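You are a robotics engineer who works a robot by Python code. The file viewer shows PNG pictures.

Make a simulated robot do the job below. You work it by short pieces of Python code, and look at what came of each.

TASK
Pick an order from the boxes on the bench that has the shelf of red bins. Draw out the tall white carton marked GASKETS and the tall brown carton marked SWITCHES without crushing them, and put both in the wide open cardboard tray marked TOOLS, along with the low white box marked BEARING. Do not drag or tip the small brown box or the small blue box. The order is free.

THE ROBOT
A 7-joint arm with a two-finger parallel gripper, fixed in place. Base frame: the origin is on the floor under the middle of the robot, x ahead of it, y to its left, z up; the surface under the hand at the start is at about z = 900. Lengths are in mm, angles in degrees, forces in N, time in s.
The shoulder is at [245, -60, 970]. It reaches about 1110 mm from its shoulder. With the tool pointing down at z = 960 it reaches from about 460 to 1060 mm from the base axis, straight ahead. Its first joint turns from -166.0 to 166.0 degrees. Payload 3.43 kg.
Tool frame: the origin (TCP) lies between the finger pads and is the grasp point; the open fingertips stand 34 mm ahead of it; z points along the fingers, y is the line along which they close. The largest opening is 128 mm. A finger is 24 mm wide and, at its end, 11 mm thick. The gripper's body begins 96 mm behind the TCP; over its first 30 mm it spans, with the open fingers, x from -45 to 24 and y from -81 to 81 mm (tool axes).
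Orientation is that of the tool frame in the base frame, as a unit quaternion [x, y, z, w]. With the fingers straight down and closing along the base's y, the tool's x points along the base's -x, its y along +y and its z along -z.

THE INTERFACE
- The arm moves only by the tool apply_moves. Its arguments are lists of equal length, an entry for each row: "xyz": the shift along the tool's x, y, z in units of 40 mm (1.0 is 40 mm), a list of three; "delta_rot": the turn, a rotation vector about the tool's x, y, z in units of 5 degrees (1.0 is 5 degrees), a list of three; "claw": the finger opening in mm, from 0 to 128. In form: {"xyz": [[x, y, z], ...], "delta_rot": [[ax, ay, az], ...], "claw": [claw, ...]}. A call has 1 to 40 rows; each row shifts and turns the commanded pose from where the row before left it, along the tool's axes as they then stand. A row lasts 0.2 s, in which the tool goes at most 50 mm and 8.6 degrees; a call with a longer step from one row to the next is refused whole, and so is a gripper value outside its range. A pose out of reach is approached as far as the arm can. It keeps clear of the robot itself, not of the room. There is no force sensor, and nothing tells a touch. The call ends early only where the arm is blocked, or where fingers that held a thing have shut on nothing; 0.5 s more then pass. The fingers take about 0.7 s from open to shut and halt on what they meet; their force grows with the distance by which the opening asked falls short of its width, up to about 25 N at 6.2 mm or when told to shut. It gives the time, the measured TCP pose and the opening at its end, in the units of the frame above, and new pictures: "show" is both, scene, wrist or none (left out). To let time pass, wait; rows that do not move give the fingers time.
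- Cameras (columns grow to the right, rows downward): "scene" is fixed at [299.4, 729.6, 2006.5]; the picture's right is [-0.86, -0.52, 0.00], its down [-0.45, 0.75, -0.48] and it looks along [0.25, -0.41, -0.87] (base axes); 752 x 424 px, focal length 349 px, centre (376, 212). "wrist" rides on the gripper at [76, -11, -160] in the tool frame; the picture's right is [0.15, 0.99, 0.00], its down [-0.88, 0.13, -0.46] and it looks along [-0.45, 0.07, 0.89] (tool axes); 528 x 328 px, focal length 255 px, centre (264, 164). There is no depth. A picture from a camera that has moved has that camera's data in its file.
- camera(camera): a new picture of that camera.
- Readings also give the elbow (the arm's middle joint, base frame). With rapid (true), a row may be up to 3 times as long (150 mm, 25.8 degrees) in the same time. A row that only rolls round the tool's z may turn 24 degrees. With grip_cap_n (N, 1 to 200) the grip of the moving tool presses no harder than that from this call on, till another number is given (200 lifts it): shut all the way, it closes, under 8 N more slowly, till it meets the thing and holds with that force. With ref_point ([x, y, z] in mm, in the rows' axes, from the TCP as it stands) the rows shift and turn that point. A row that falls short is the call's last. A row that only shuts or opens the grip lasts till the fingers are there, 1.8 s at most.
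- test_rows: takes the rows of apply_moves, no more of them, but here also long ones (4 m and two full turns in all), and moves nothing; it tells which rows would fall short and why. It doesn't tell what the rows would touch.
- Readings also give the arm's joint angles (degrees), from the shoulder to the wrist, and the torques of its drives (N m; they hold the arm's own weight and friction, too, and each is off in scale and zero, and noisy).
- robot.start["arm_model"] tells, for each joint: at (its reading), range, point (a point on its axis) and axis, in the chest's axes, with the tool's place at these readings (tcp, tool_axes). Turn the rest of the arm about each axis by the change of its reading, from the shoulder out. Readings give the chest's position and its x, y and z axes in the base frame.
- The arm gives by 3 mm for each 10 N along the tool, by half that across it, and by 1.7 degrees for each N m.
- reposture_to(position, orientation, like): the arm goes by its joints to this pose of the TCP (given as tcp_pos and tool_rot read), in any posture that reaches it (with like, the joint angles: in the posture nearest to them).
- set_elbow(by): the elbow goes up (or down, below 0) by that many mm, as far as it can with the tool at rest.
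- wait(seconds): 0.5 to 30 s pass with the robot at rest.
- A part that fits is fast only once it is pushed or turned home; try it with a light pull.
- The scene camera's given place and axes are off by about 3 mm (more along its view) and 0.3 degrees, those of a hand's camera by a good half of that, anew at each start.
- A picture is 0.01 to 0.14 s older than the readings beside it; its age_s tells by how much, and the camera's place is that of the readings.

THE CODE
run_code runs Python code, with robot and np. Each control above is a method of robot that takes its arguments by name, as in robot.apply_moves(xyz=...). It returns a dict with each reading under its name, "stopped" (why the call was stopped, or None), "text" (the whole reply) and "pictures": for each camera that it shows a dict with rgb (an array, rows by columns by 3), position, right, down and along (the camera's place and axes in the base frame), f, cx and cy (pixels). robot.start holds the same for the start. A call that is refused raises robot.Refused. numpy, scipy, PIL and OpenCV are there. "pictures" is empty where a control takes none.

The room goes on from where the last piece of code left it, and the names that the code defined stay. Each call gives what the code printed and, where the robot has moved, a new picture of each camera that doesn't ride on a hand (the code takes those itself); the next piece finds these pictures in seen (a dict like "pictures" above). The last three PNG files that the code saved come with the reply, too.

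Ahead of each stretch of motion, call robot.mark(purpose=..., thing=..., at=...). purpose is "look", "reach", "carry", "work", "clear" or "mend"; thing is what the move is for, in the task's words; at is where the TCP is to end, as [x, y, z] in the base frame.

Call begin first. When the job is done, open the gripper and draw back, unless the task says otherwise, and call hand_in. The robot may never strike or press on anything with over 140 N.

Request:
begin()

```text
The code runs in /workdir/runs/start0.
time_s: 0.0
tcp_pos: [579.8, 7.6, 1292.8]
tool_rot: [0.0, 1.0, 0.0, -0.001]
gripper_width: 127.9
joint angles: [-1.6, -13.3, 9.5, 90.5, 9.9, 102.1, 1.2]
joint torques: [0.13, -6.46, -0.12, -11.91, 0.08, 0.09, 0.05]
elbow: [178.4, -54.0, 1423.7]
chest position: [258.0, -0.5, 965.9]
chest axes: [[0.9999, 0.0001, -0.0137], [-0.0001, 1.0, 0.0], [0.0137, 0.0, 0.9999]]
at 0 s; pictures: scene
```

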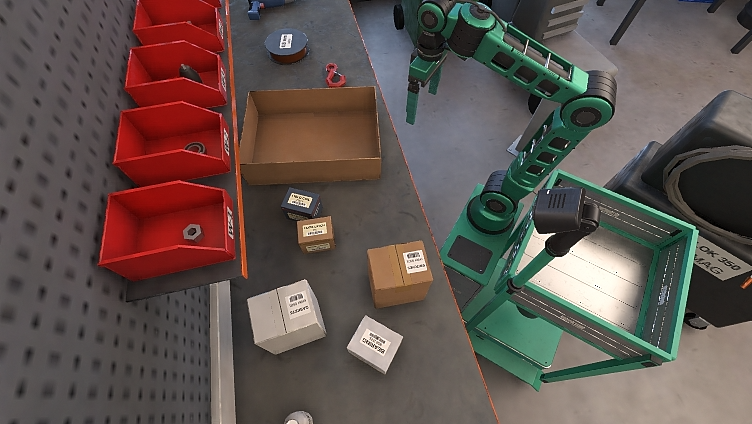

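```python
from PIL import Image
import cv2
print({k:v for k,v in robot.start.items() if k not in('pictures','text')})
s=robot.camera(camera='scene'); w=robot.camera(camera='wrist')
S=s['pictures']['scene']; W=w['pictures']['wrist']
for P in (S,W): print({k:v for k,v in P.items() if k!='rgb'})
Image.fromarray(S['rgb']).crop((220,160,460,400)).resize((1200,1200),Image.LANCZOS).save('a.png')
Image.fromarray(W['rgb']).resize((1584,984),Image.LANCZOS).save('b.png')
Image.fromarray(S['rgb']).resize((1504,848),Image.LANCZOS).save('c.png')
```

```text
{'stopped': None, 'time_s': 0.0, 'tcp_pos': [579.8, 7.6, 1292.8], 'tool_rot': [0.0, 1.0, 0.0, -0.001], 'gripper_width': 127.9, 'joint angles': [-1.6, -13.3, 9.5, 90.5, 9.9, 102.1, 1.2], 'joint torques': [0.13, -6.46, -0.12, -11.91, 0.08, 0.09, 0.05], 'elbow': [178.4, -54.0, 1423.7], 'chest position': [258.0, -0.5, 965.9], 'chest axes': [[0.9999, 0.0001, -0.0137], [-0.0001, 1.0, 0.0], [0.0137, 0.0, 0.9999]], 'arm_model': {'at': [-1.61, -13.32, 9.49, 90.49, 9.92, 102.09, 1.17], 'range': [[-164.0, 164.0], [-84.0, 118.0], [-147.0, 147.0], [2.0, 147.0], [-84.0, 84.0], [-115.0, 115.0], [-172.0, 172.0]], 'point': [[-11.2, -60.0, -146.5], [-13.3, -60.0, 3.5], [-46.6, -60.9, 136.1], [-84.9, -55.0, 455.5], [208.6, 5.8, 569.4], [292.4, 7.5, 589.7], [294.2, 7.6, 519.8]], 'axis': [[0.0137, 0.0, -0.9999], [-0.0281, 0.9996, -0.0004], [-0.2435, -0.0065, 0.9699], [-0.1876, 0.9814, -0.0406], [0.2354, 0.0048, -0.9719], [-0.0204, 0.9998, 0.0], [0.0266, 0.0006, -0.9996]], 'slides': [False, False, False, False, False, False, False], 'tcp': [299.1, 7.7, 338.8], 'tool_axes': [[-0.9996, -0.0001, -0.0266], [-0.0001, 1.0, 0.0006], [0.0266, 0.0006, -0.9996]]}}
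{'position': array([ 299.4,  729.6, 2006.5]), 'right': array([-0.8559, -0.5171,  0.    ]), 'down': array([-0.4523,  0.7487, -0.4846]), 'along': array([ 0.2506, -0.4148, -0.8747]), 'f': 349.4, 'cx': 376.0, 'cy': 212.0, 'age_s': 0.033}
{'position': array([ 501.9,   -2.9, 1453.1]), 'right': array([-0.1472,  0.9891,  0.0021]), 'down': array([0.8803, 0.13  , 0.4562]), 'along': array([ 0.4509,  0.0689, -0.8899]), 'f': 255.3, 'cx': 264.0, 'cy': 164.0, 'age_s': 0.039}
at 0 s; pictures: a.png, b.png, c.png
```

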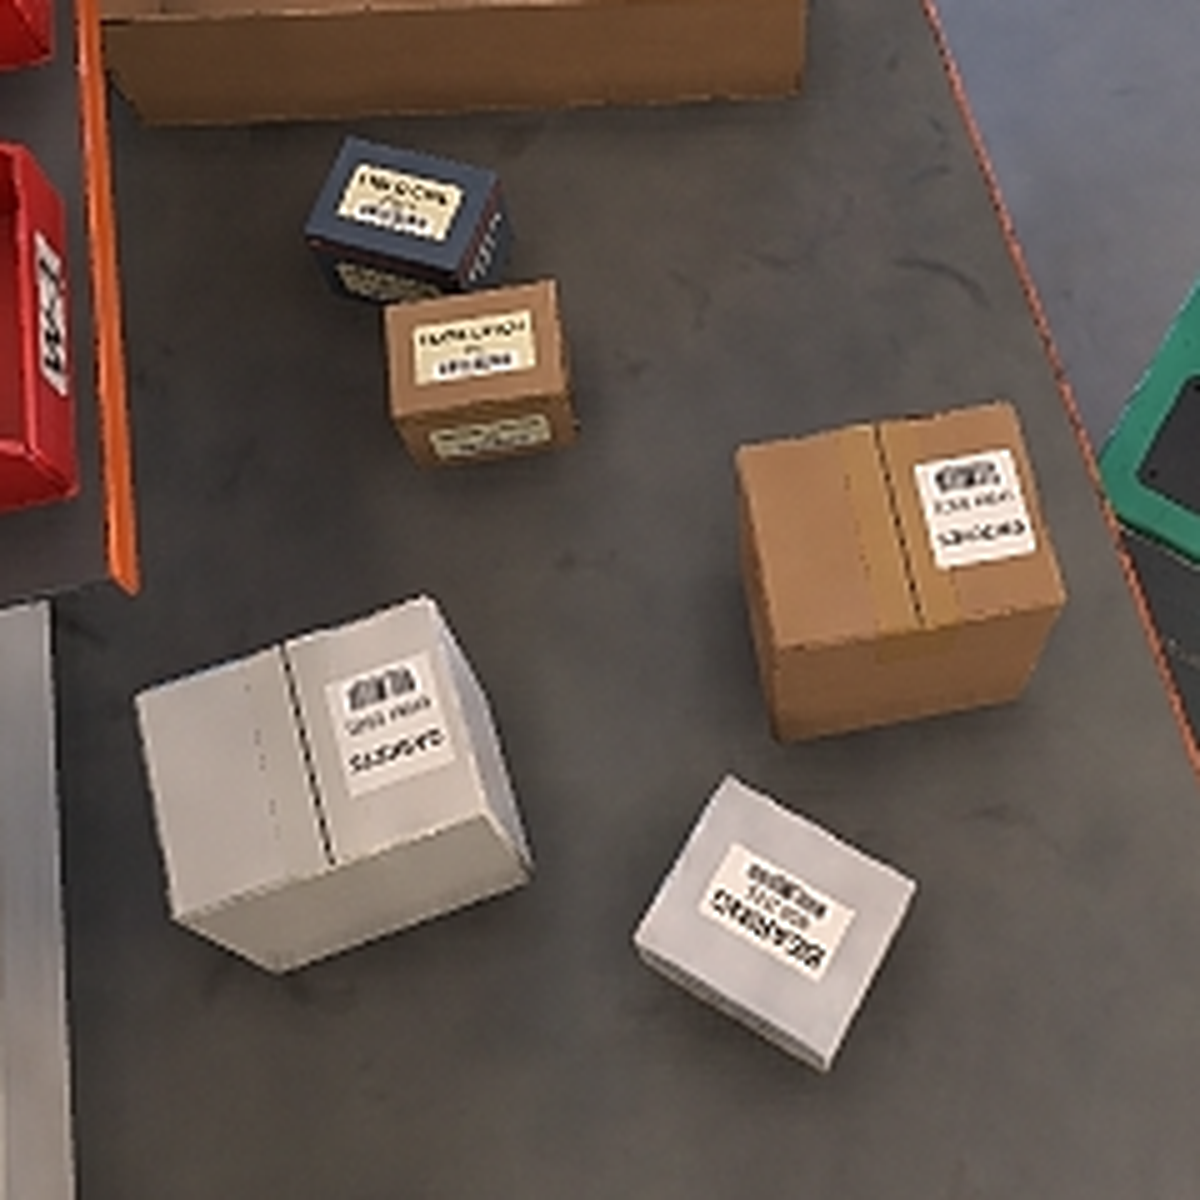

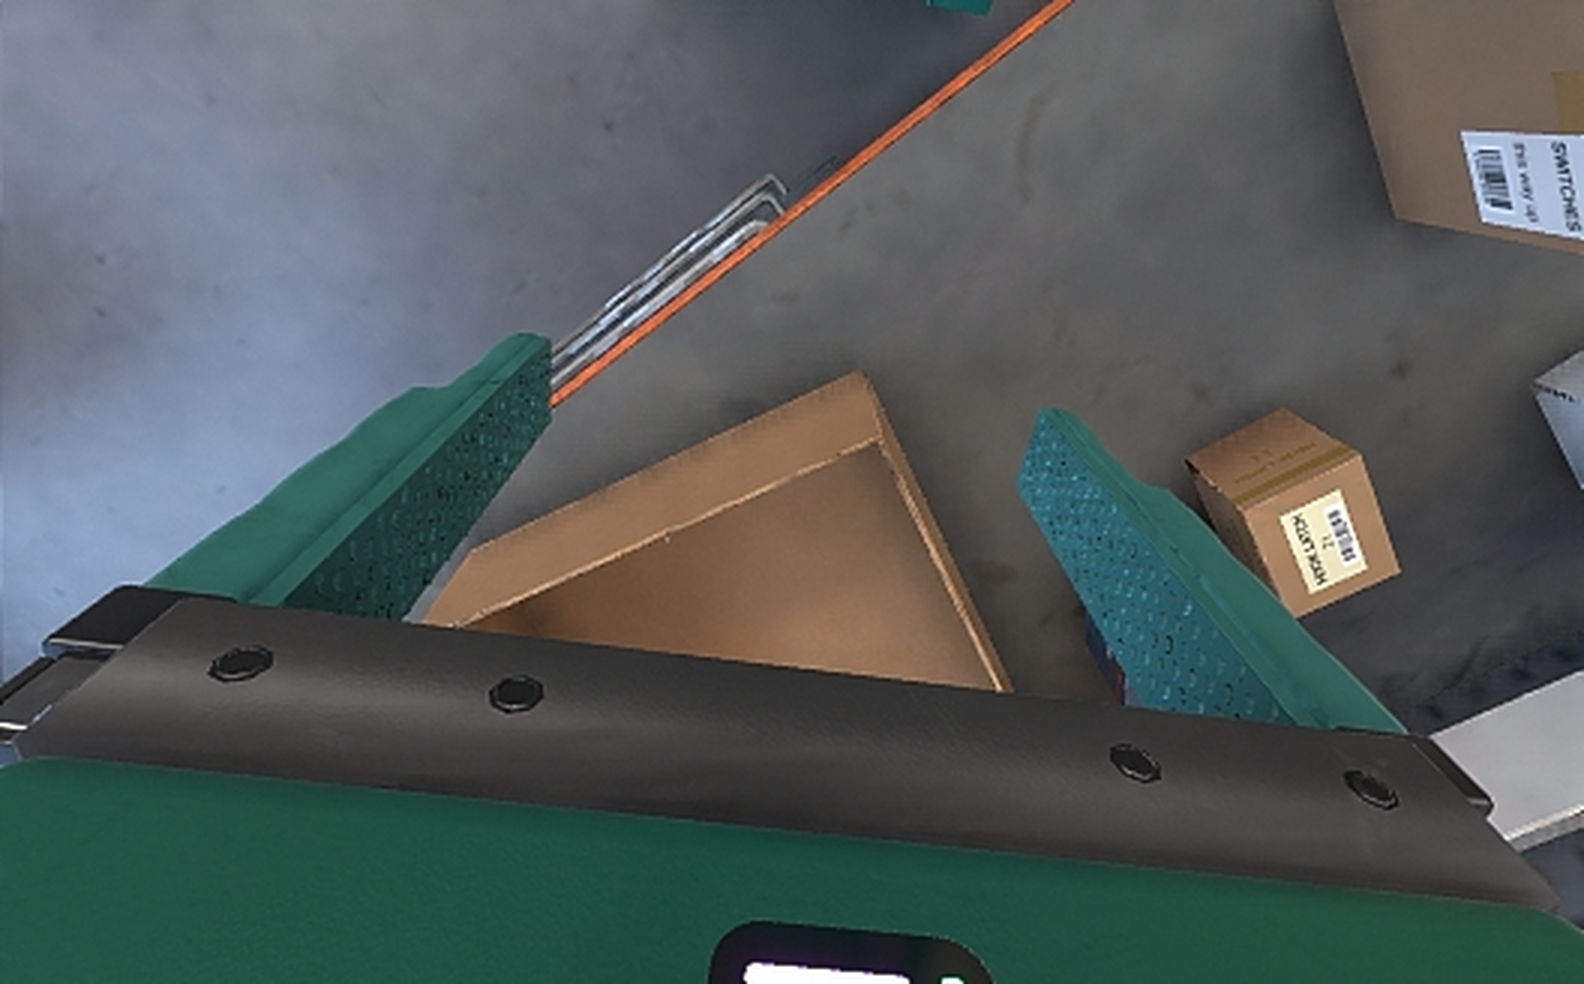

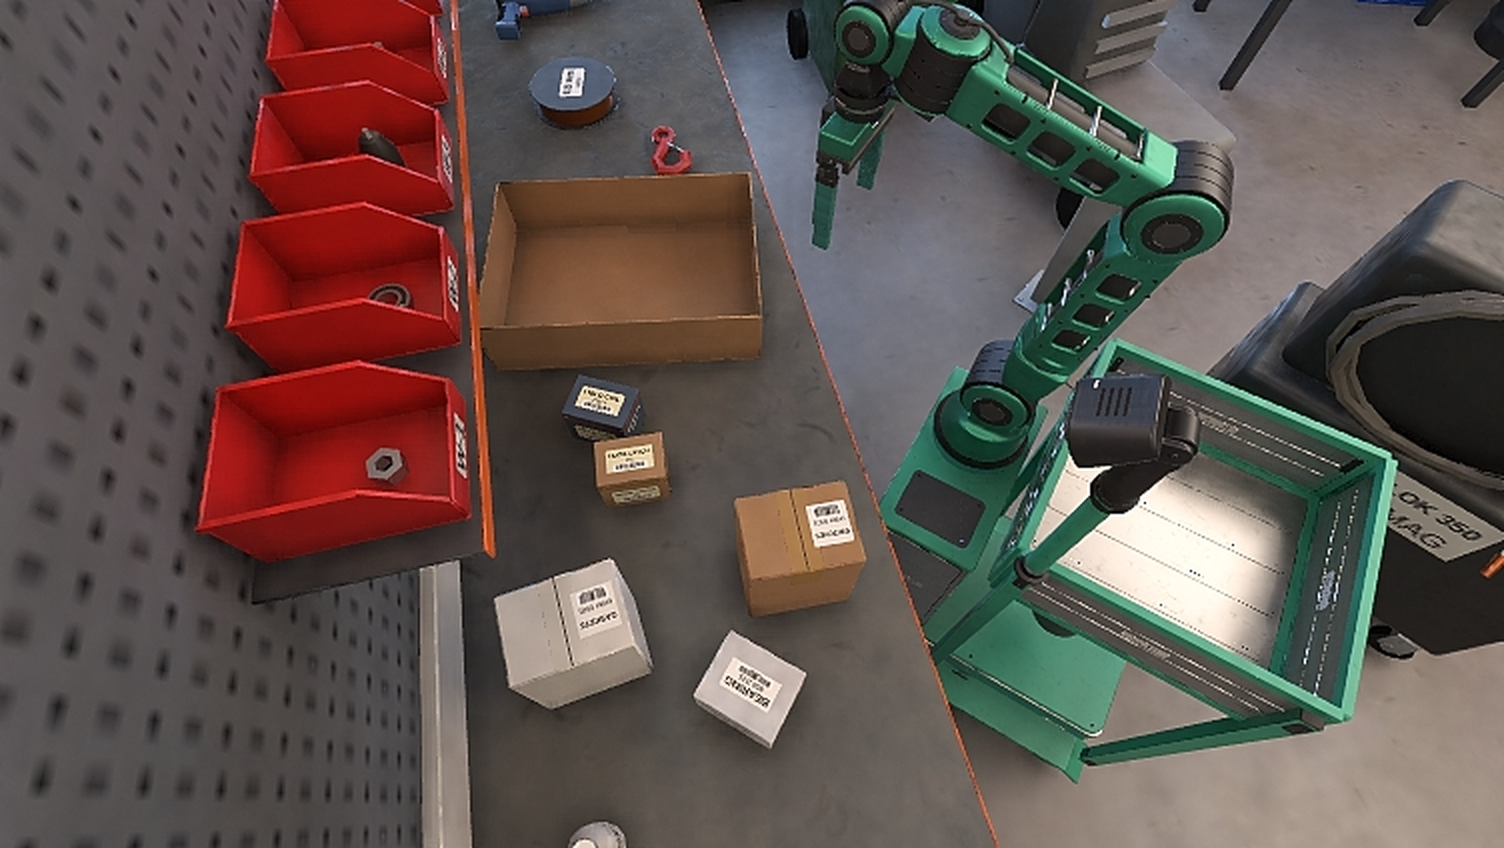

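```python
from scipy.spatial.transform import Rotation as Rot, Slerp
from scipy.optimize import least_squares
np.set_printoptions(precision=1,suppress=True)
def avg(cam,n=6):
    Ps=[robot.camera(camera=cam)['pictures'][cam] for _ in range(n)]
    P=dict(Ps[-1]); P['rgb']=np.mean([p['rgb'].astype(float) for p in Ps],0).round().astype(np.uint8); return P
S0=avg('scene'); W0=avg('wrist')
def ray(P,u,v):
    d=P['along']+P['right']*(u-P['cx'])/P['f']+P['down']*(v-P['cy'])/P['f']; return d/np.linalg.norm(d)
def atz(P,u,v,z):
    d=ray(P,u,v); return P['position']+d*(z-P['position'][2])/d[2]
def proj(P,X):
    d=np.asarray(X,float)-P['position']; z=d@P['along']
    return np.stack([P['cx']+P['f']*(d@P['right'])/z,P['cy']+P['f']*(d@P['down'])/z],-1)
def tri(obs):
    A=np.zeros((3,3));b=np.zeros(3)
    for P,u,v in obs:
        d=ray(P,u,v);M=np.eye(3)-np.outer(d,d);A+=M;b+=M@P['position']
    X=np.linalg.solve(A,b); return X,[proj(P,X)-[u,v] for P,u,v in obs]
def crop(P,box,k,name,grid=10,lines=None):
    x0,y0,x1,y1=box
    im=np.array(Image.fromarray(P['rgb']).crop(box).resize(((x1-x0)*k,(y1-y0)*k),Image.BICUBIC))
    if grid:
        for x in range((x0//grid+1)*grid,x1,grid):
            cv2.line(im,((x-x0)*k,0),((x-x0)*k,8),(255,255,0),1); cv2.putText(im,str(x),((x-x0)*k-12,22),0,0.4,(255,255,0),1)
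        for y in range((y0//grid+1)*grid,y1,grid):
            cv2.line(im,(0,(y-y0)*k),(8,(y-y0)*k),(255,255,0),1); cv2.putText(im,str(y),(10,(y-y0)*k+4),0,0.4,(255,255,0),1)
    if lines is not None:
        for a,b in lines:
            pa=(proj(P,a)-[x0,y0])*k;pb=(proj(P,b)-[x0,y0])*k
            cv2.line(im,tuple(int(round(t)) for t in pa),tuple(int(round(t)) for t in pb),(0,255,0),1,cv2.LINE_AA)
    Image.fromarray(im).save(name)
A=lambda x,y:(220+x/5,160+y/5)
print('tray near bottom',tri([(S0,*A(800,95)),(W0,864/3,371/3)]))
print('tray near top',tri([(S0,762/2,315/2),(W0,881/3,439/3)]))
print('sm brown top',tri([(S0,*A(568,391)),(W0,1360/3,454/3)]))
print('sm brown top',tri([(S0,*A(393,417)),(W0,1400/3,572/3)]))
print('sm brown bot',tri([(S0,*A(578,444)),(W0,1285/3,408/3)]))
print('switch top',tri([(S0,*A(736,449)),(W0,1396/3,216/3)]))
crop(S0,(235,265,340,365),11,'a.png')
crop(S0,(335,230,445,385),8,'b.png')
crop(S0,(225,70,400,200),8,'c.png')
```

```text
tray near bottom (array([673.5,  77.6, 906.3]), [array([0.5, 0.3]), array([-0.1,  0.9])])
tray near top (array([ 672.3,   76.2, 1037. ]), [array([0.4, 0.3]), array([-0.2,  1. ])])
sm brown top (array([654.5, 400.3, 992.2]), [array([0.4, 0.3]), array([-0.2,  0.8])])
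sm brown top (array([737.7, 472.9, 993.1]), [array([0.6, 0.5]), array([-0.3,  1.1])])
sm brown bot (array([656. , 401.2, 905.3]), [array([0.6, 0.4]), array([-0.2,  1. ])])
switch top (array([528.7, 369.3, 972.8]), [array([5.7, 2.3]), array([-2. , 11.3])])
at 0 s; pictures: a.png, b.png, c.png
```

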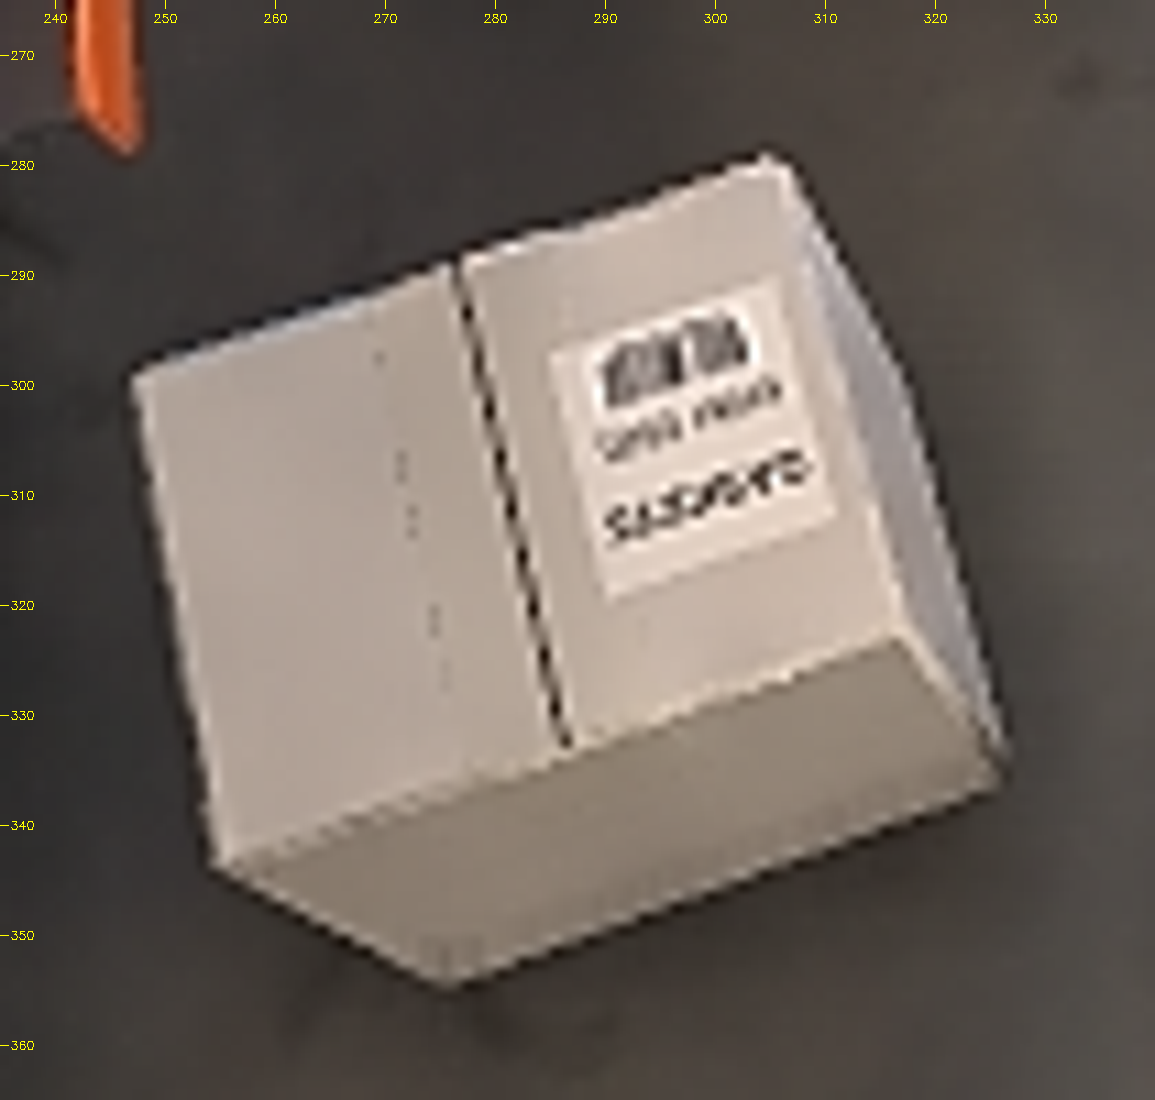

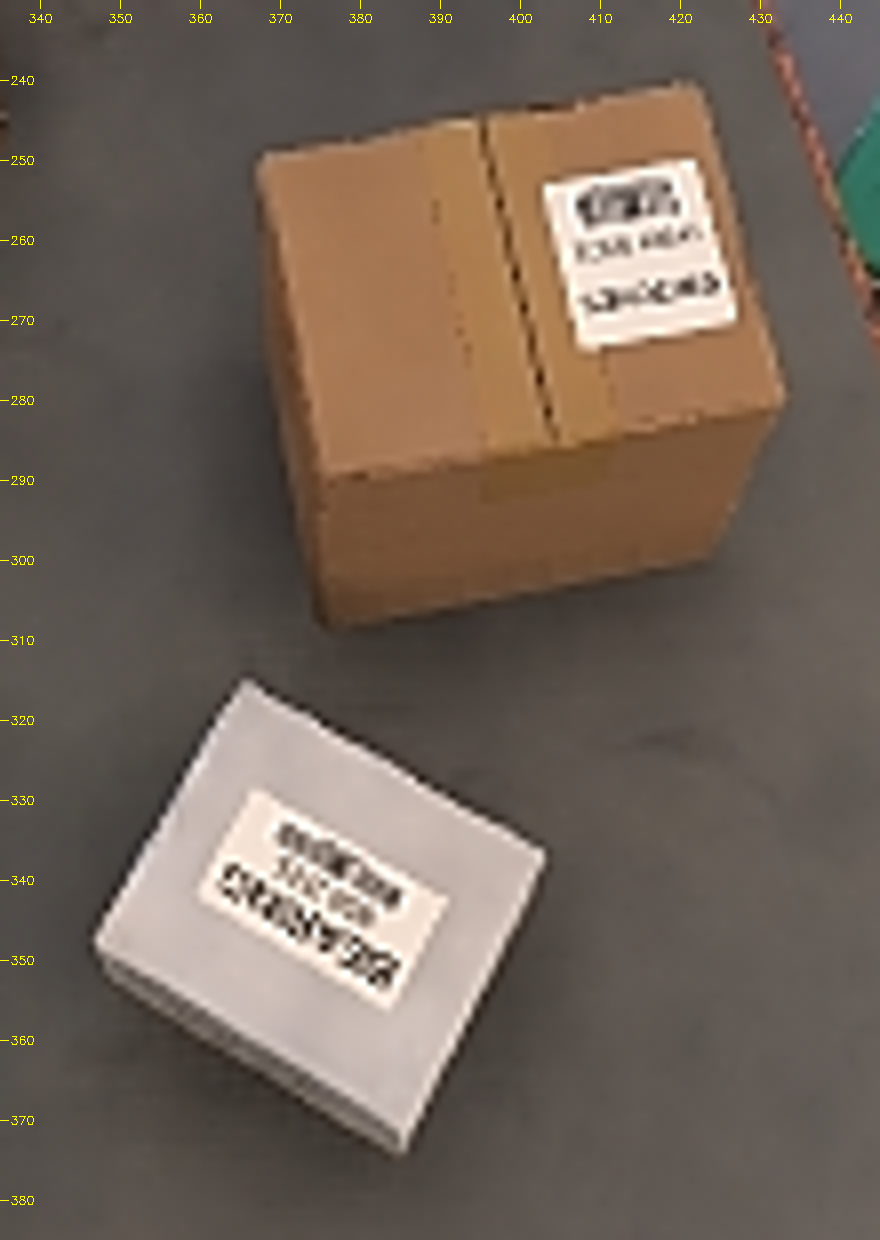

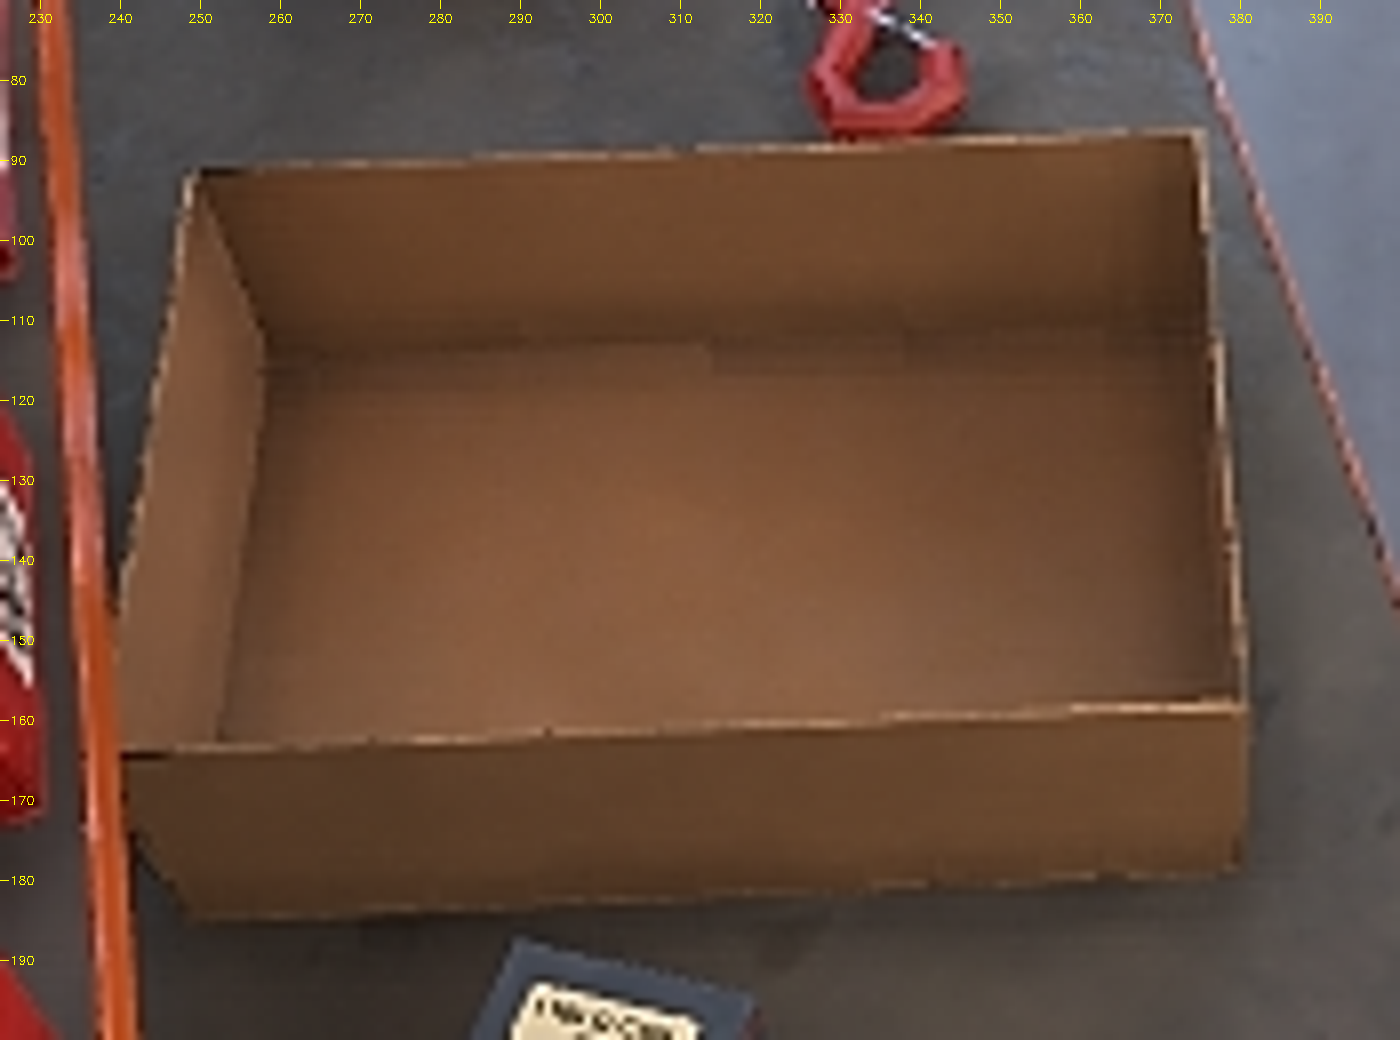

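```python
ZB=903
def corner(p,s,zb=None):
    zb=ZB if zb is None else zb
    cx,cy,a,L,Wd,H=p[:6]; a=np.radians(a)
    e1=np.array([np.cos(a),np.sin(a),0]);e2=np.array([-np.sin(a),np.cos(a),0])
    return np.array([cx,cy,zb+H*s[2]])+e1*L/2*s[0]+e2*Wd/2*s[1]
def edges(p,zb=None):
    q=[(1,1),(1,-1),(-1,-1),(-1,1)];E=[]
    for i in range(4):
        a,b=q[i],q[(i+1)%4]
        E+=[(corner(p,a+(1,),zb),corner(p,b+(1,),zb)),(corner(p,a+(0,),zb),corner(p,b+(0,),zb)),(corner(p,a+(0,),zb),corner(p,a+(1,),zb))]
    return E
def fit(obs,p0,zb=None):
    f=lambda p:np.concatenate([proj(P,corner(p,s,p[6] if len(p)>6 else zb))-uv for P,s,uv in obs])
    r=least_squares(f,p0);return r.x,np.abs(r.fun).max()
g=lambda x,y:np.array([235+x/11,265+y/11]); b=lambda x,y:np.array([335+x/8,230+y/8]); t=lambda x,y:np.array([225+x/8,70+y/8])
# e1 -> picture left, e2 -> picture down
oG=[(S0,(1,-1,1),g(129,375)),(S0,(-1,-1,1),g(780,150)),(S0,(-1,1,1),g(903,635)),(S0,(1,1,1),g(210,868)),(S0,(1,1,0),g(445,995)),(S0,(-1,1,0),g(1013,782)),(S0,(-1,-1,0),g(905,378))]
oS=[(S0,(1,-1,1),b(255,156)),(S0,(-1,-1,1),b(700,80)),(S0,(-1,1,1),b(790,403)),(S0,(1,1,1),b(320,480)),(S0,(1,1,0),b(322,633)),(S0,(-1,1,0),b(712,562))]
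oB=[(S0,(1,-1,1),b(245,678)),(S0,(-1,-1,1),b(549,852)),(S0,(-1,1,1),b(408,1134)),(S0,(1,1,1),b(93,943)),(S0,(-1,1,0),b(402,1160)),(S0,(1,1,0),b(106,977))]
oT=[(S0,(1,-1,1),t(187,170)),(S0,(-1,-1,1),t(1203,131)),(S0,(-1,1,1),t(1250,708)),(S0,(-1,1,0),t(1243,872)),(S0,(1,1,0),t(195,922)),(W0,(-1,1,0),np.array([864,371])/3),(W0,(-1,1,1),np.array([881,439])/3),(W0,(-1,-1,0),np.array([472,549])/3)]
for zb in (900,905):
  for n,o,p0 in (('G',oG,[600,700,45,150,110,150]),('S',oS,[430,450,45,150,110,150]),('B',oB,[400,650,0,130,110,40]),('T',oT,[900,0,30,450,300,130])):
    print(zb,n,*fit(o,p0,zb))
pG=fit(oG,[600,700,45,150,110,150])[0];pS=fit(oS,[430,450,45,150,110,150])[0];pB=fit(oB,[400,650,0,130,110,40])[0];pT=fit(oT,[900,0,30,450,300,130])[0]
crop(S0,(90,0,520,424),3,'a.png',grid=50,lines=edges(pG)+edges(pS)+edges(pB)+edges(pT))
crop(W0,(0,0,528,328),3,'b.png',grid=50,lines=edges(pG)+edges(pS)+edges(pT))
print('bench edge',atz(S0,350,0,ZB),atz(S0,498,423,ZB),'back',atz(S0,230,282,ZB),atz(S0,235,423,ZB))
```

```text
900 G [616.6 672.5  50.5 158.2 118.8 204.4] 0.47544582258120727
900 S [418.4 408.1  41.5 158.5 118.3 204.6] 0.4447661780340013
900 B [380.3 599.4   1.8 123.3 103.4  86.3] 0.3934507197596986
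900 T [980.2  69.2  34.2 498.8 358.2 132.9] 1.1200615959048434
905 G [615.1 672.8  50.5 157.4 118.3 203.5] 0.4754458342220005
905 S [417.9 409.6  41.5 157.8 117.8 203.6] 0.444766148698136
905 B [379.9 600.    1.8 122.8 103.   85.9] 0.39345080201337623
905 T [978.   70.3  34.3 498.2 356.  130.3] 0.7132432871223102
bench edge [1418.2 -848.9  903. ] [ -4.4 594.2 903. ] back [887.2 674.3 903. ] [604.6 962.2 903. ]
at 0 s; pictures: a.png, b.png
```

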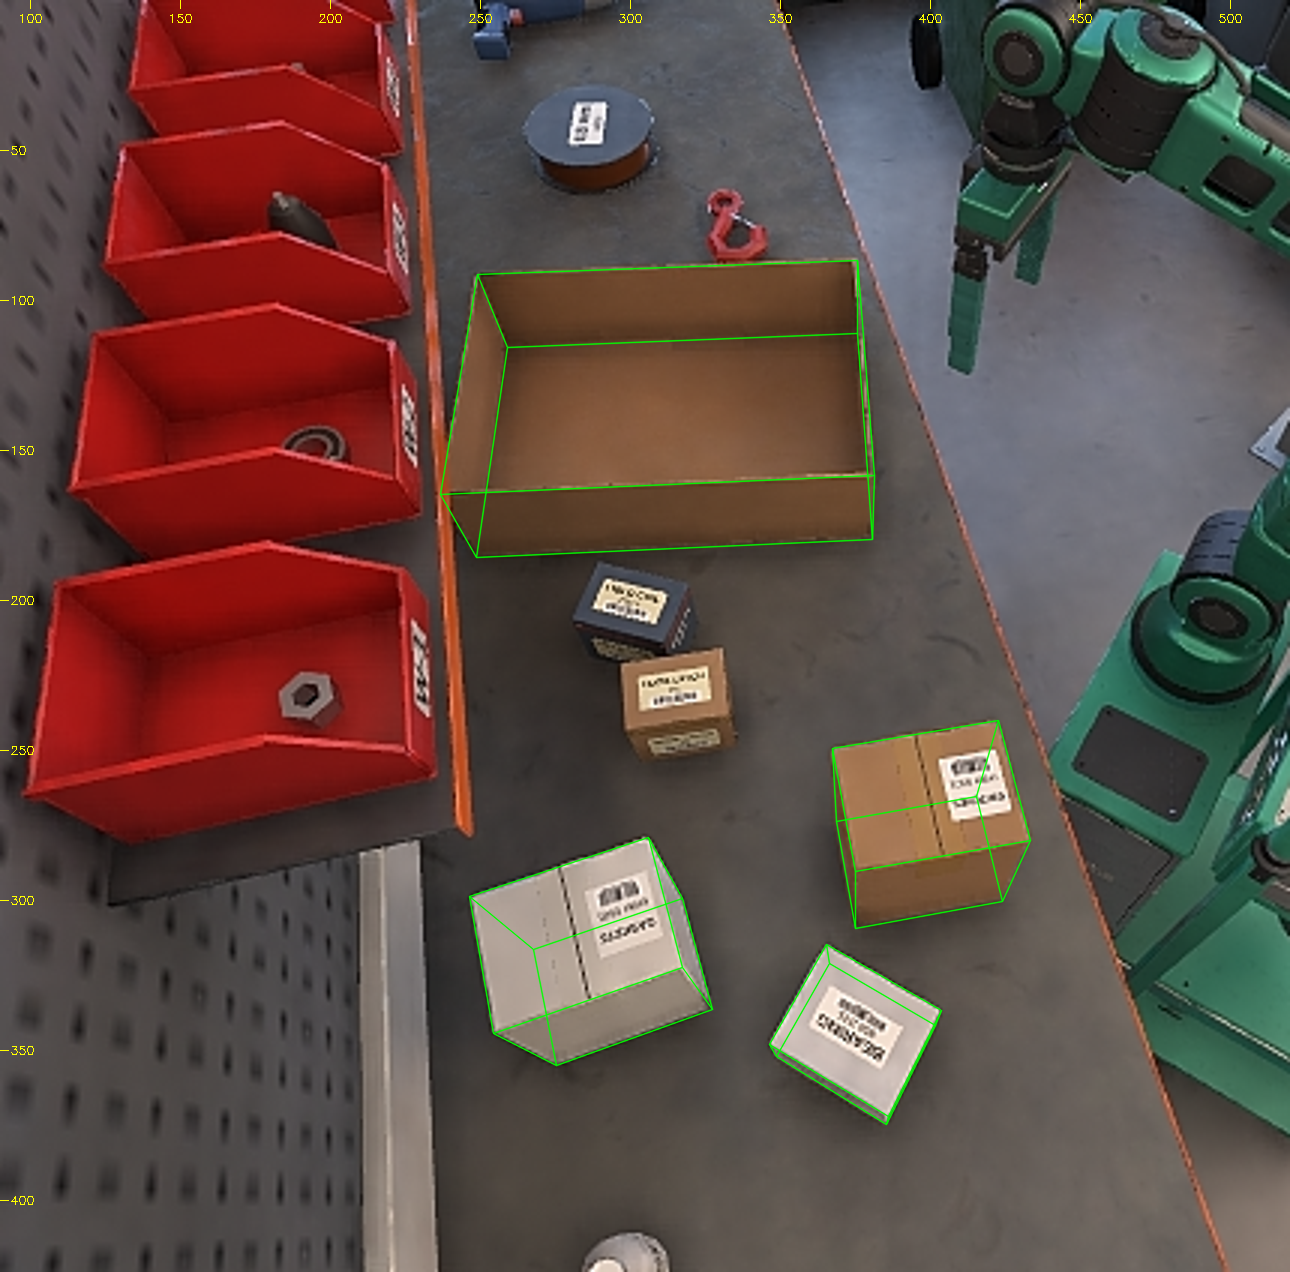

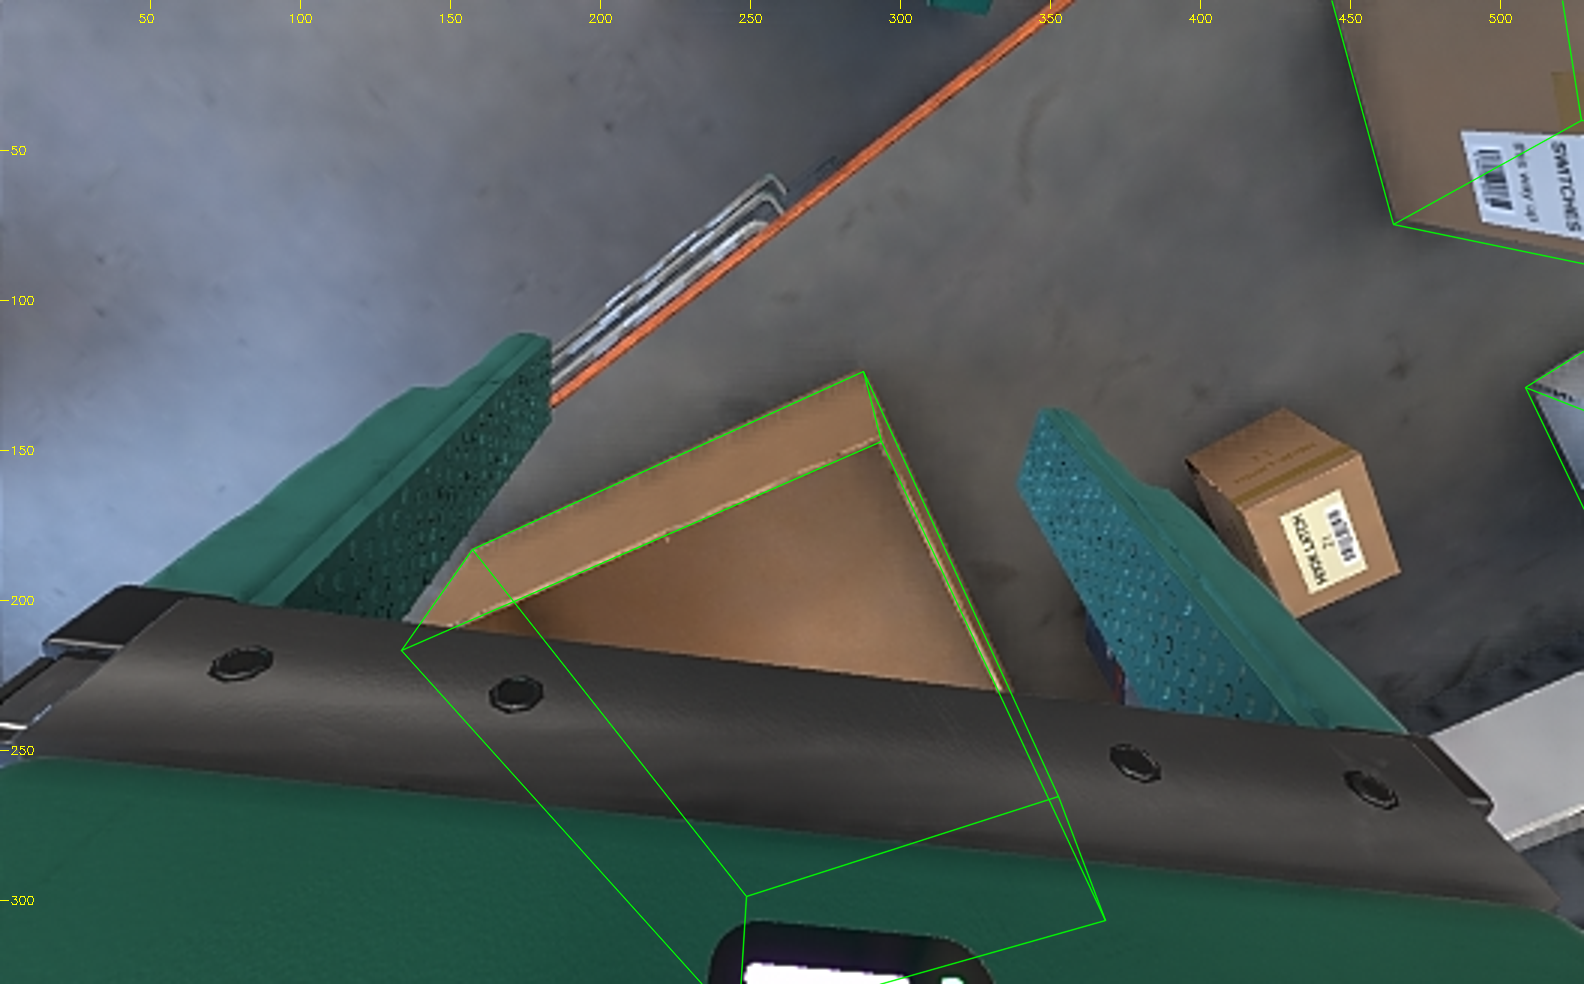

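```python
n=np.array([0.713,0.701,0]);tt=np.array([-0.701,0.713,0])
def atn(P,u,v,c):
    d=ray(P,u,v); return P['position']+d*(c-n@P['position'])/(n@d)
for c in (1105,1130,1160):
    X=atn(S0,126,301,c); F=atz(S0,242,276,X[2]); F2=atz(S0,247,279,X[2]);F3=atz(S0,229,0,X[2])
    print(c,X,X@tt,'front',F,F@n,F@tt,F2@n,F3@n, 'upstand',atn(S0,210,285,c))
print('G n,t',[(round(corner(pG,s)@n),round(corner(pG,s)@tt)) for s in [(1,1,1),(1,-1,1),(-1,-1,1),(-1,1,1)]])
print('T n,t',[(corner(pT,s),round(corner(pT,s)@n),round(corner(pT,s)@tt)) for s in [(1,1,1),(1,-1,1),(-1,-1,1),(-1,1,1)]])
for uv in [(1430,735),(1584,672),(1510,840),(1584,808)]:
    print(atz(W0,uv[0]/3,uv[1]/3,ZB)@n, atn(W0,uv[0]/3,uv[1]/3,1105))
crop(S0,(100,230,270,424),6,'a.png')
crop(S0,(380,0,640,300),4,'b.png',grid=20)
crop(W0,(400,180,528,328),7,'c.png')
```

```text
1105 [ 746.7  816.9 1409.5] 59.00967807547998 front [ 606.7  680.4 1409.5] 909.5937284807438 59.8218949239564 901.2830822593495 904.2094362578681 upstand [ 844.6  717.3 1061. ]
1130 [ 776.1  822.6 1370.2] 42.47915081000421 front [ 627.   677.2 1370.2] 921.7406977413291 43.34479198329552 912.8834109719241 916.0022486487043 upstand [880.4 716.5 998.8]
1160 [ 811.4  829.5 1323.1] 22.642518091433004 front [ 651.2  673.3 1323.1] 936.3170608540316 23.572268454502474 926.803805427014 930.1536235177078 upstand [923.5 715.5 924.2]
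G n,t [(983, 115), (995, -3), (838, -19), (826, 99)]
T n,t [(array([1084.2,  357.7, 1034.4]), 1024, -505), (array([1285.3,   62.9, 1034.4]), 960, -856), (array([ 873.5, -218. , 1034.4]), 470, -768), (array([ 672.4,   76.9, 1034.4]), 533, -417)]
1160.89807694249 [920.3 640.3 941.2]
1164.3417365930914 [832.1 730.  943.4]
1364.4454475438508 [ 929.9  630.6 1044.5]
1358.3456290116612 [ 890.9  670.2 1042. ]
at 0 s; pictures: a.png, b.png, c.png
```

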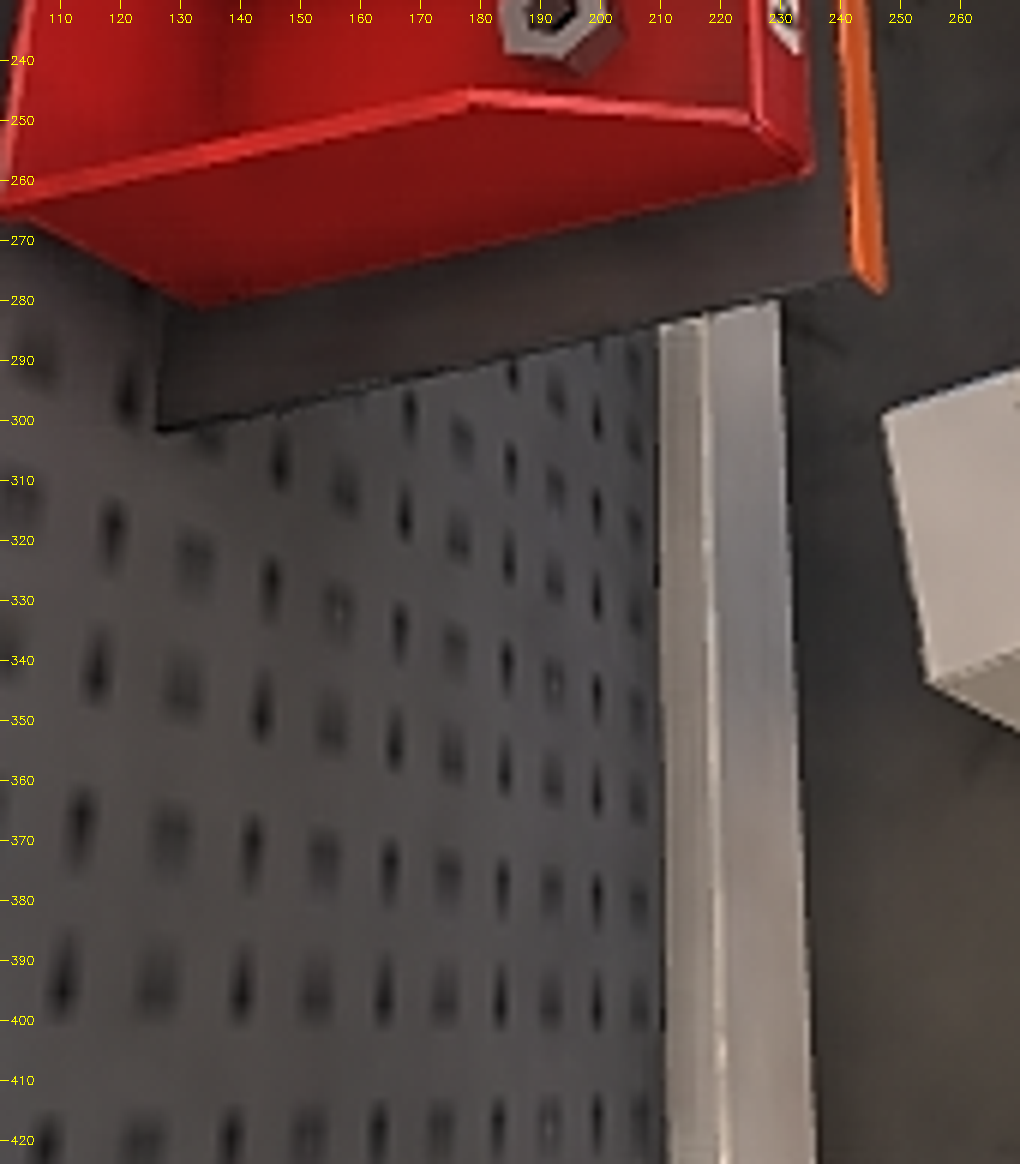

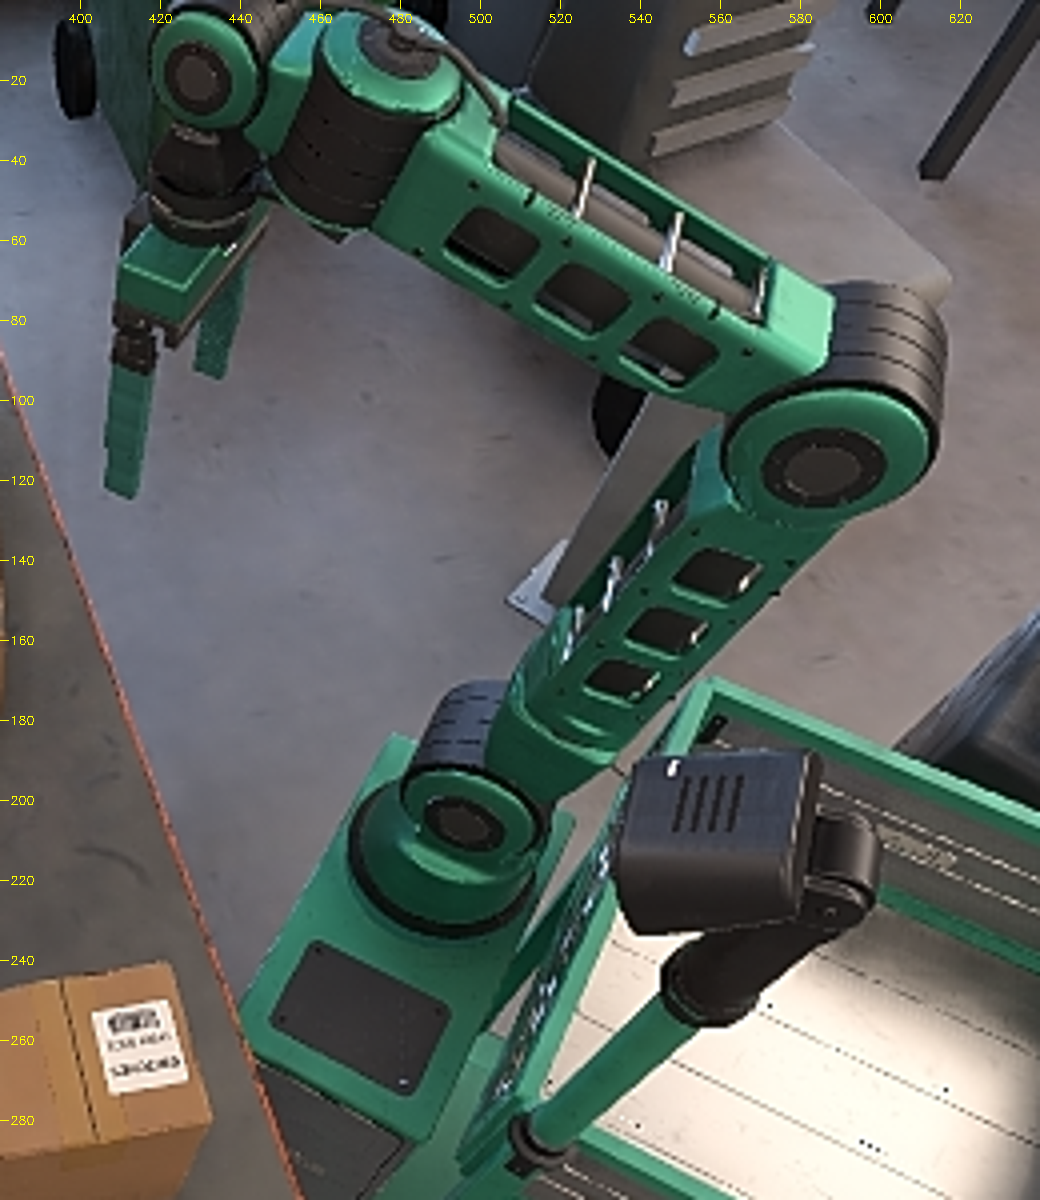

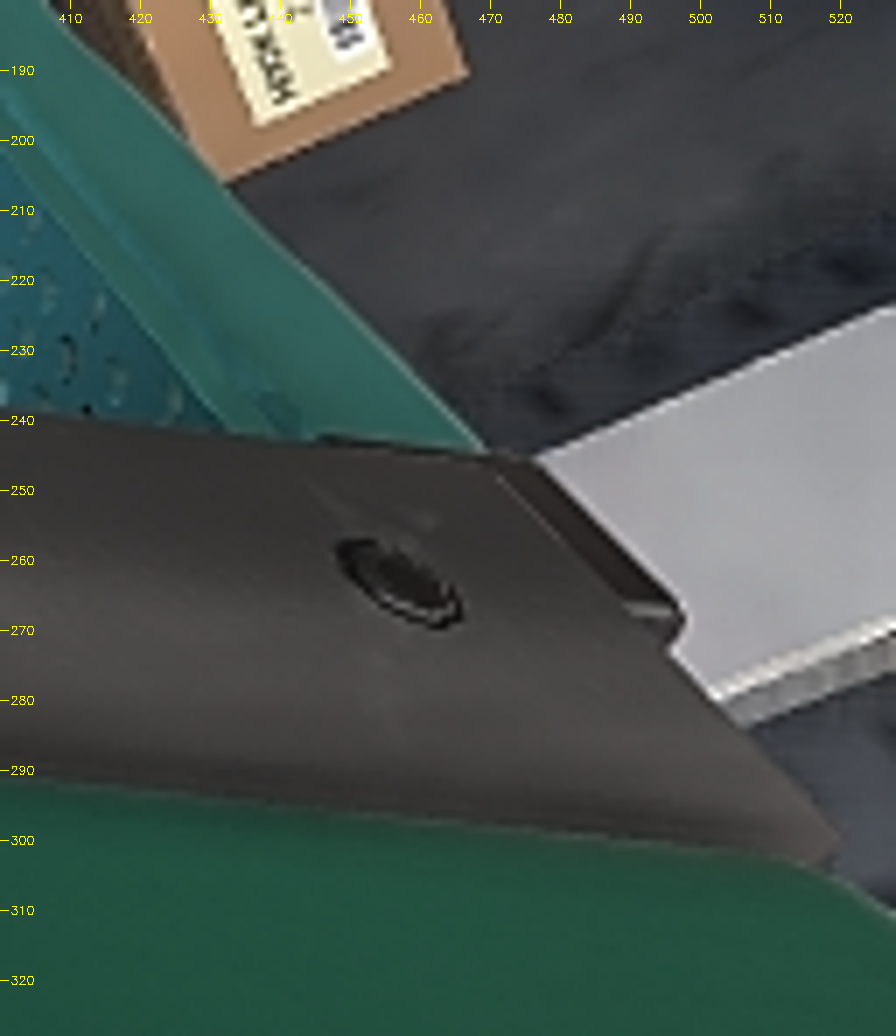

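```python
def Rtool(yaw,tilt):
    a=np.radians(yaw);th=np.radians(tilt)
    e1=np.array([np.cos(a),np.sin(a),0]);e2=np.array([-np.sin(a),np.cos(a),0]);up=np.array([0,0,1.])
    z=np.sin(th)*e1-np.cos(th)*up
    return Rot.from_matrix(np.stack([np.cross(e2,z),e2,z],1))
cur={'p':np.array(robot.start['tcp_pos']),'R':Rot.from_quat(robot.start['tool_rot']),'c':128}
def path(wps,start=None,v=40,w=6.5,blend=50,acc=12,vend=6,v0=6):
    p0,R0=start if start else (cur['p'],cur['R'])
    Ps=[np.array(p0,float)]+[np.array(p,float) for p,_ in wps];Rs=[R0]+[R for _,R in wps]
    rv=[(R*R0.inv()).as_rotvec(degrees=True) for R in Rs]
    X=np.array([np.r_[p,r*v/w] for p,r in zip(Ps,rv)])
    dist=lambda D:np.maximum(np.linalg.norm(D[...,:3],axis=-1),np.linalg.norm(D[...,3:],axis=-1))
    L=dist(np.diff(X,axis=0));pts=[X[0]]
    bl=blend if np.iterable(blend) else [blend]*len(X)
    for i in range(1,len(X)-1):
        r1=min(bl[i-1],L[i-1]*(0.5 if i>1 else 0.8));r2=min(bl[i-1],L[i]*(0.5 if i<len(X)-2 else 0.8))
        a=X[i]+(X[i-1]-X[i])*r1/L[i-1];c=X[i]+(X[i+1]-X[i])*r2/L[i]
        for u in np.linspace(0,1,25): pts.append((1-u)**2*a+2*u*(1-u)*X[i]+u*u*c)
    pts.append(X[-1]);pts=np.array(pts);s=np.r_[0,np.cumsum(dist(np.diff(pts,axis=0))+1e-9)]
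    N=1
    while True:
        k=np.arange(N);st=np.minimum(np.minimum(v0+acc*k,vend+acc*k[::-1]),v).astype(float)
        if st.sum()>=s[-1]:break
        N+=1
    ss=np.cumsum(st)*s[-1]/st.sum()
    Y=np.stack([np.interp(ss,s,pts[:,j]) for j in range(6)],1)
    return [(y[:3],Rot.from_rotvec(y[3:]*w/v,degrees=True)*R0) for y in Y]
def rows(poses,claw):
    p,R=cur['p'],cur['R'];xyz=[];dr=[]
    for q,Q in poses:
        xyz.append((R.inv().apply(q-p)/40).tolist());dr.append(((R.inv()*Q).as_rotvec(degrees=True)/5).tolist());p,R=q,Q
    return dict(xyz=xyz,delta_rot=dr,claw=[float(c) for c in claw] if np.iterable(claw) else [float(claw)]*len(poses))
def go(poses,claw,**kw):
    global last
    r=robot.apply_moves(**rows(poses,claw),**kw);last=r
    cur['p'],cur['R']=np.array(poses[-1][0]),poses[-1][1]
    print('rows',len(poses),'stopped',r['stopped'],'tcp',r['tcp_pos'],'err',np.array(r['tcp_pos'])-cur['p'],(Rot.from_quat(r['tool_rot'])*cur['R'].inv()).as_rotvec(degrees=True),'w',r['gripper_width'])
    print(' q',r['joint angles'],'tau',r['joint torques'],'elbow',r['elbow'])
    return r
def trayp(a,b,z):
    c=corner(pT,(2*a/pT[3],2*b/pT[4],0));c[2]=z;return c
UP=np.array([0,0,1.])
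RS=Rtool(pS[2],30);gS=np.array([pS[0],pS[1],ZB+pS[5]-40]);preS=gS-RS.apply([0,0,60])+UP*75
RG=Rtool(pG[2],35);gG=np.array([pG[0],pG[1],ZB+pG[5]-38]);preG=gG-RG.apply([0,0,130])
RB=Rtool(pB[2],0);gB=np.array([pB[0],pB[1],ZB+55])
RT=Rtool(pT[2],30);RT2=Rtool(pT[2],35);RT3=Rtool(pT[2],0)
seq=[(preS,RS),(gS,RS),(gS+UP*170,RS),(trayp(-10,-85,1240),RT),(trayp(-10,-85,1070),RT),(trayp(-10,-85,1200),RT),(preG,RG),(gG,RG),(trayp(60,85,1240),RT2),(trayp(60,85,1070),RT2)]
print(robot.test_rows(**rows(seq,128))['text'])
seq=[(gB+UP*120,RB),(gB,RB),(gB+UP*170,RB),(trayp(-145,70,1130),RT3),(trayp(-145,70,960),RT3)]
print(robot.test_rows(**rows(seq,128))['text'])
P1=path([(preS,RS)]);print(preS,len(P1),robot.test_rows(**rows(P1,128))['text'])
```

```text
would fall short: row 2, 3 (row 2: the arm would meet the robot's body; short by 109.0 mm and 0.0 degrees; another posture of the arm reaches the last pose)
every row is in reach
[ 395.6  389.1 1194. ] 15 every row is in reach
at 0 s; pictures: scene
```

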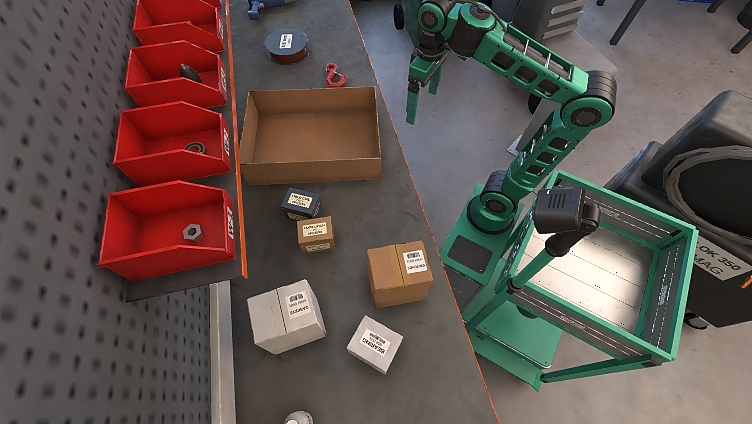

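```python
for tl in (0,10,15,20,25):
    RS=Rtool(pS[2],tl);preS=gS-RS.apply([0,0,60])+UP*65;RT=Rtool(pT[2],tl)
    seq=[(preS,RS),(gS,RS),(gS+UP*170,RS),(trayp(-10,-85,1240),RT),(trayp(-10,-85,1070),RT),(trayp(-10,-85,1200),RT),(preG,RG),(gG,RG),(trayp(60,85,1240),RT2),(trayp(60,85,1070),RT2)]
    print(tl,robot.test_rows(**rows(seq,128))['text'])
AM=robot.start['arm_model'];CP=np.array(robot.start['chest position']);CA=np.array(robot.start['chest axes'])
def fk(q):
    pts=np.array(AM['point']+[AM['tcp']],float);ax=np.array(AM['axis']+AM['tool_axes'],float)
    for i in range(7):
        R=Rot.from_rotvec(ax[i]*np.radians(q[i]-AM['at'][i]))
        pts[i+1:]=pts[i]+R.apply(pts[i+1:]-pts[i]);ax[i+1:]=R.apply(ax[i+1:])
    return CP+pts@CA,ax@CA
print(fk(robot.start['joint angles'])[0])
```

```text
0 would fall short: row 4, 5, 6, 7 (row 4: joint 6 at its end (1 is at the shoulder); short by 121.0 mm and 1.0 degrees; another posture of the arm reaches the last pose)
10 would fall short: row 4, 5, 6 (row 4: the arm is stretched; short by 61.0 mm and 0.0 degrees; another posture of the arm reaches the last pose)
15 would fall short: row 4 (row 4: the arm would meet the robot's body; short by 43.0 mm and 0.0 degrees; another posture of the arm reaches the last pose)
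20 every row is in reach
25 every row is in reach
[[ 244.8  -60.5  819.6]
 [ 244.8  -60.5  969.6]
 [ 213.3  -61.4 1102.6]
 [ 179.5  -55.5 1422.5]
 [ 474.6    5.3 1532.2]
 [ 558.7    7.1 1551.4]
 [ 559.5    7.2 1481.4]
 [ 561.8    7.2 1300.4]]
at 0 s; pictures: scene
```

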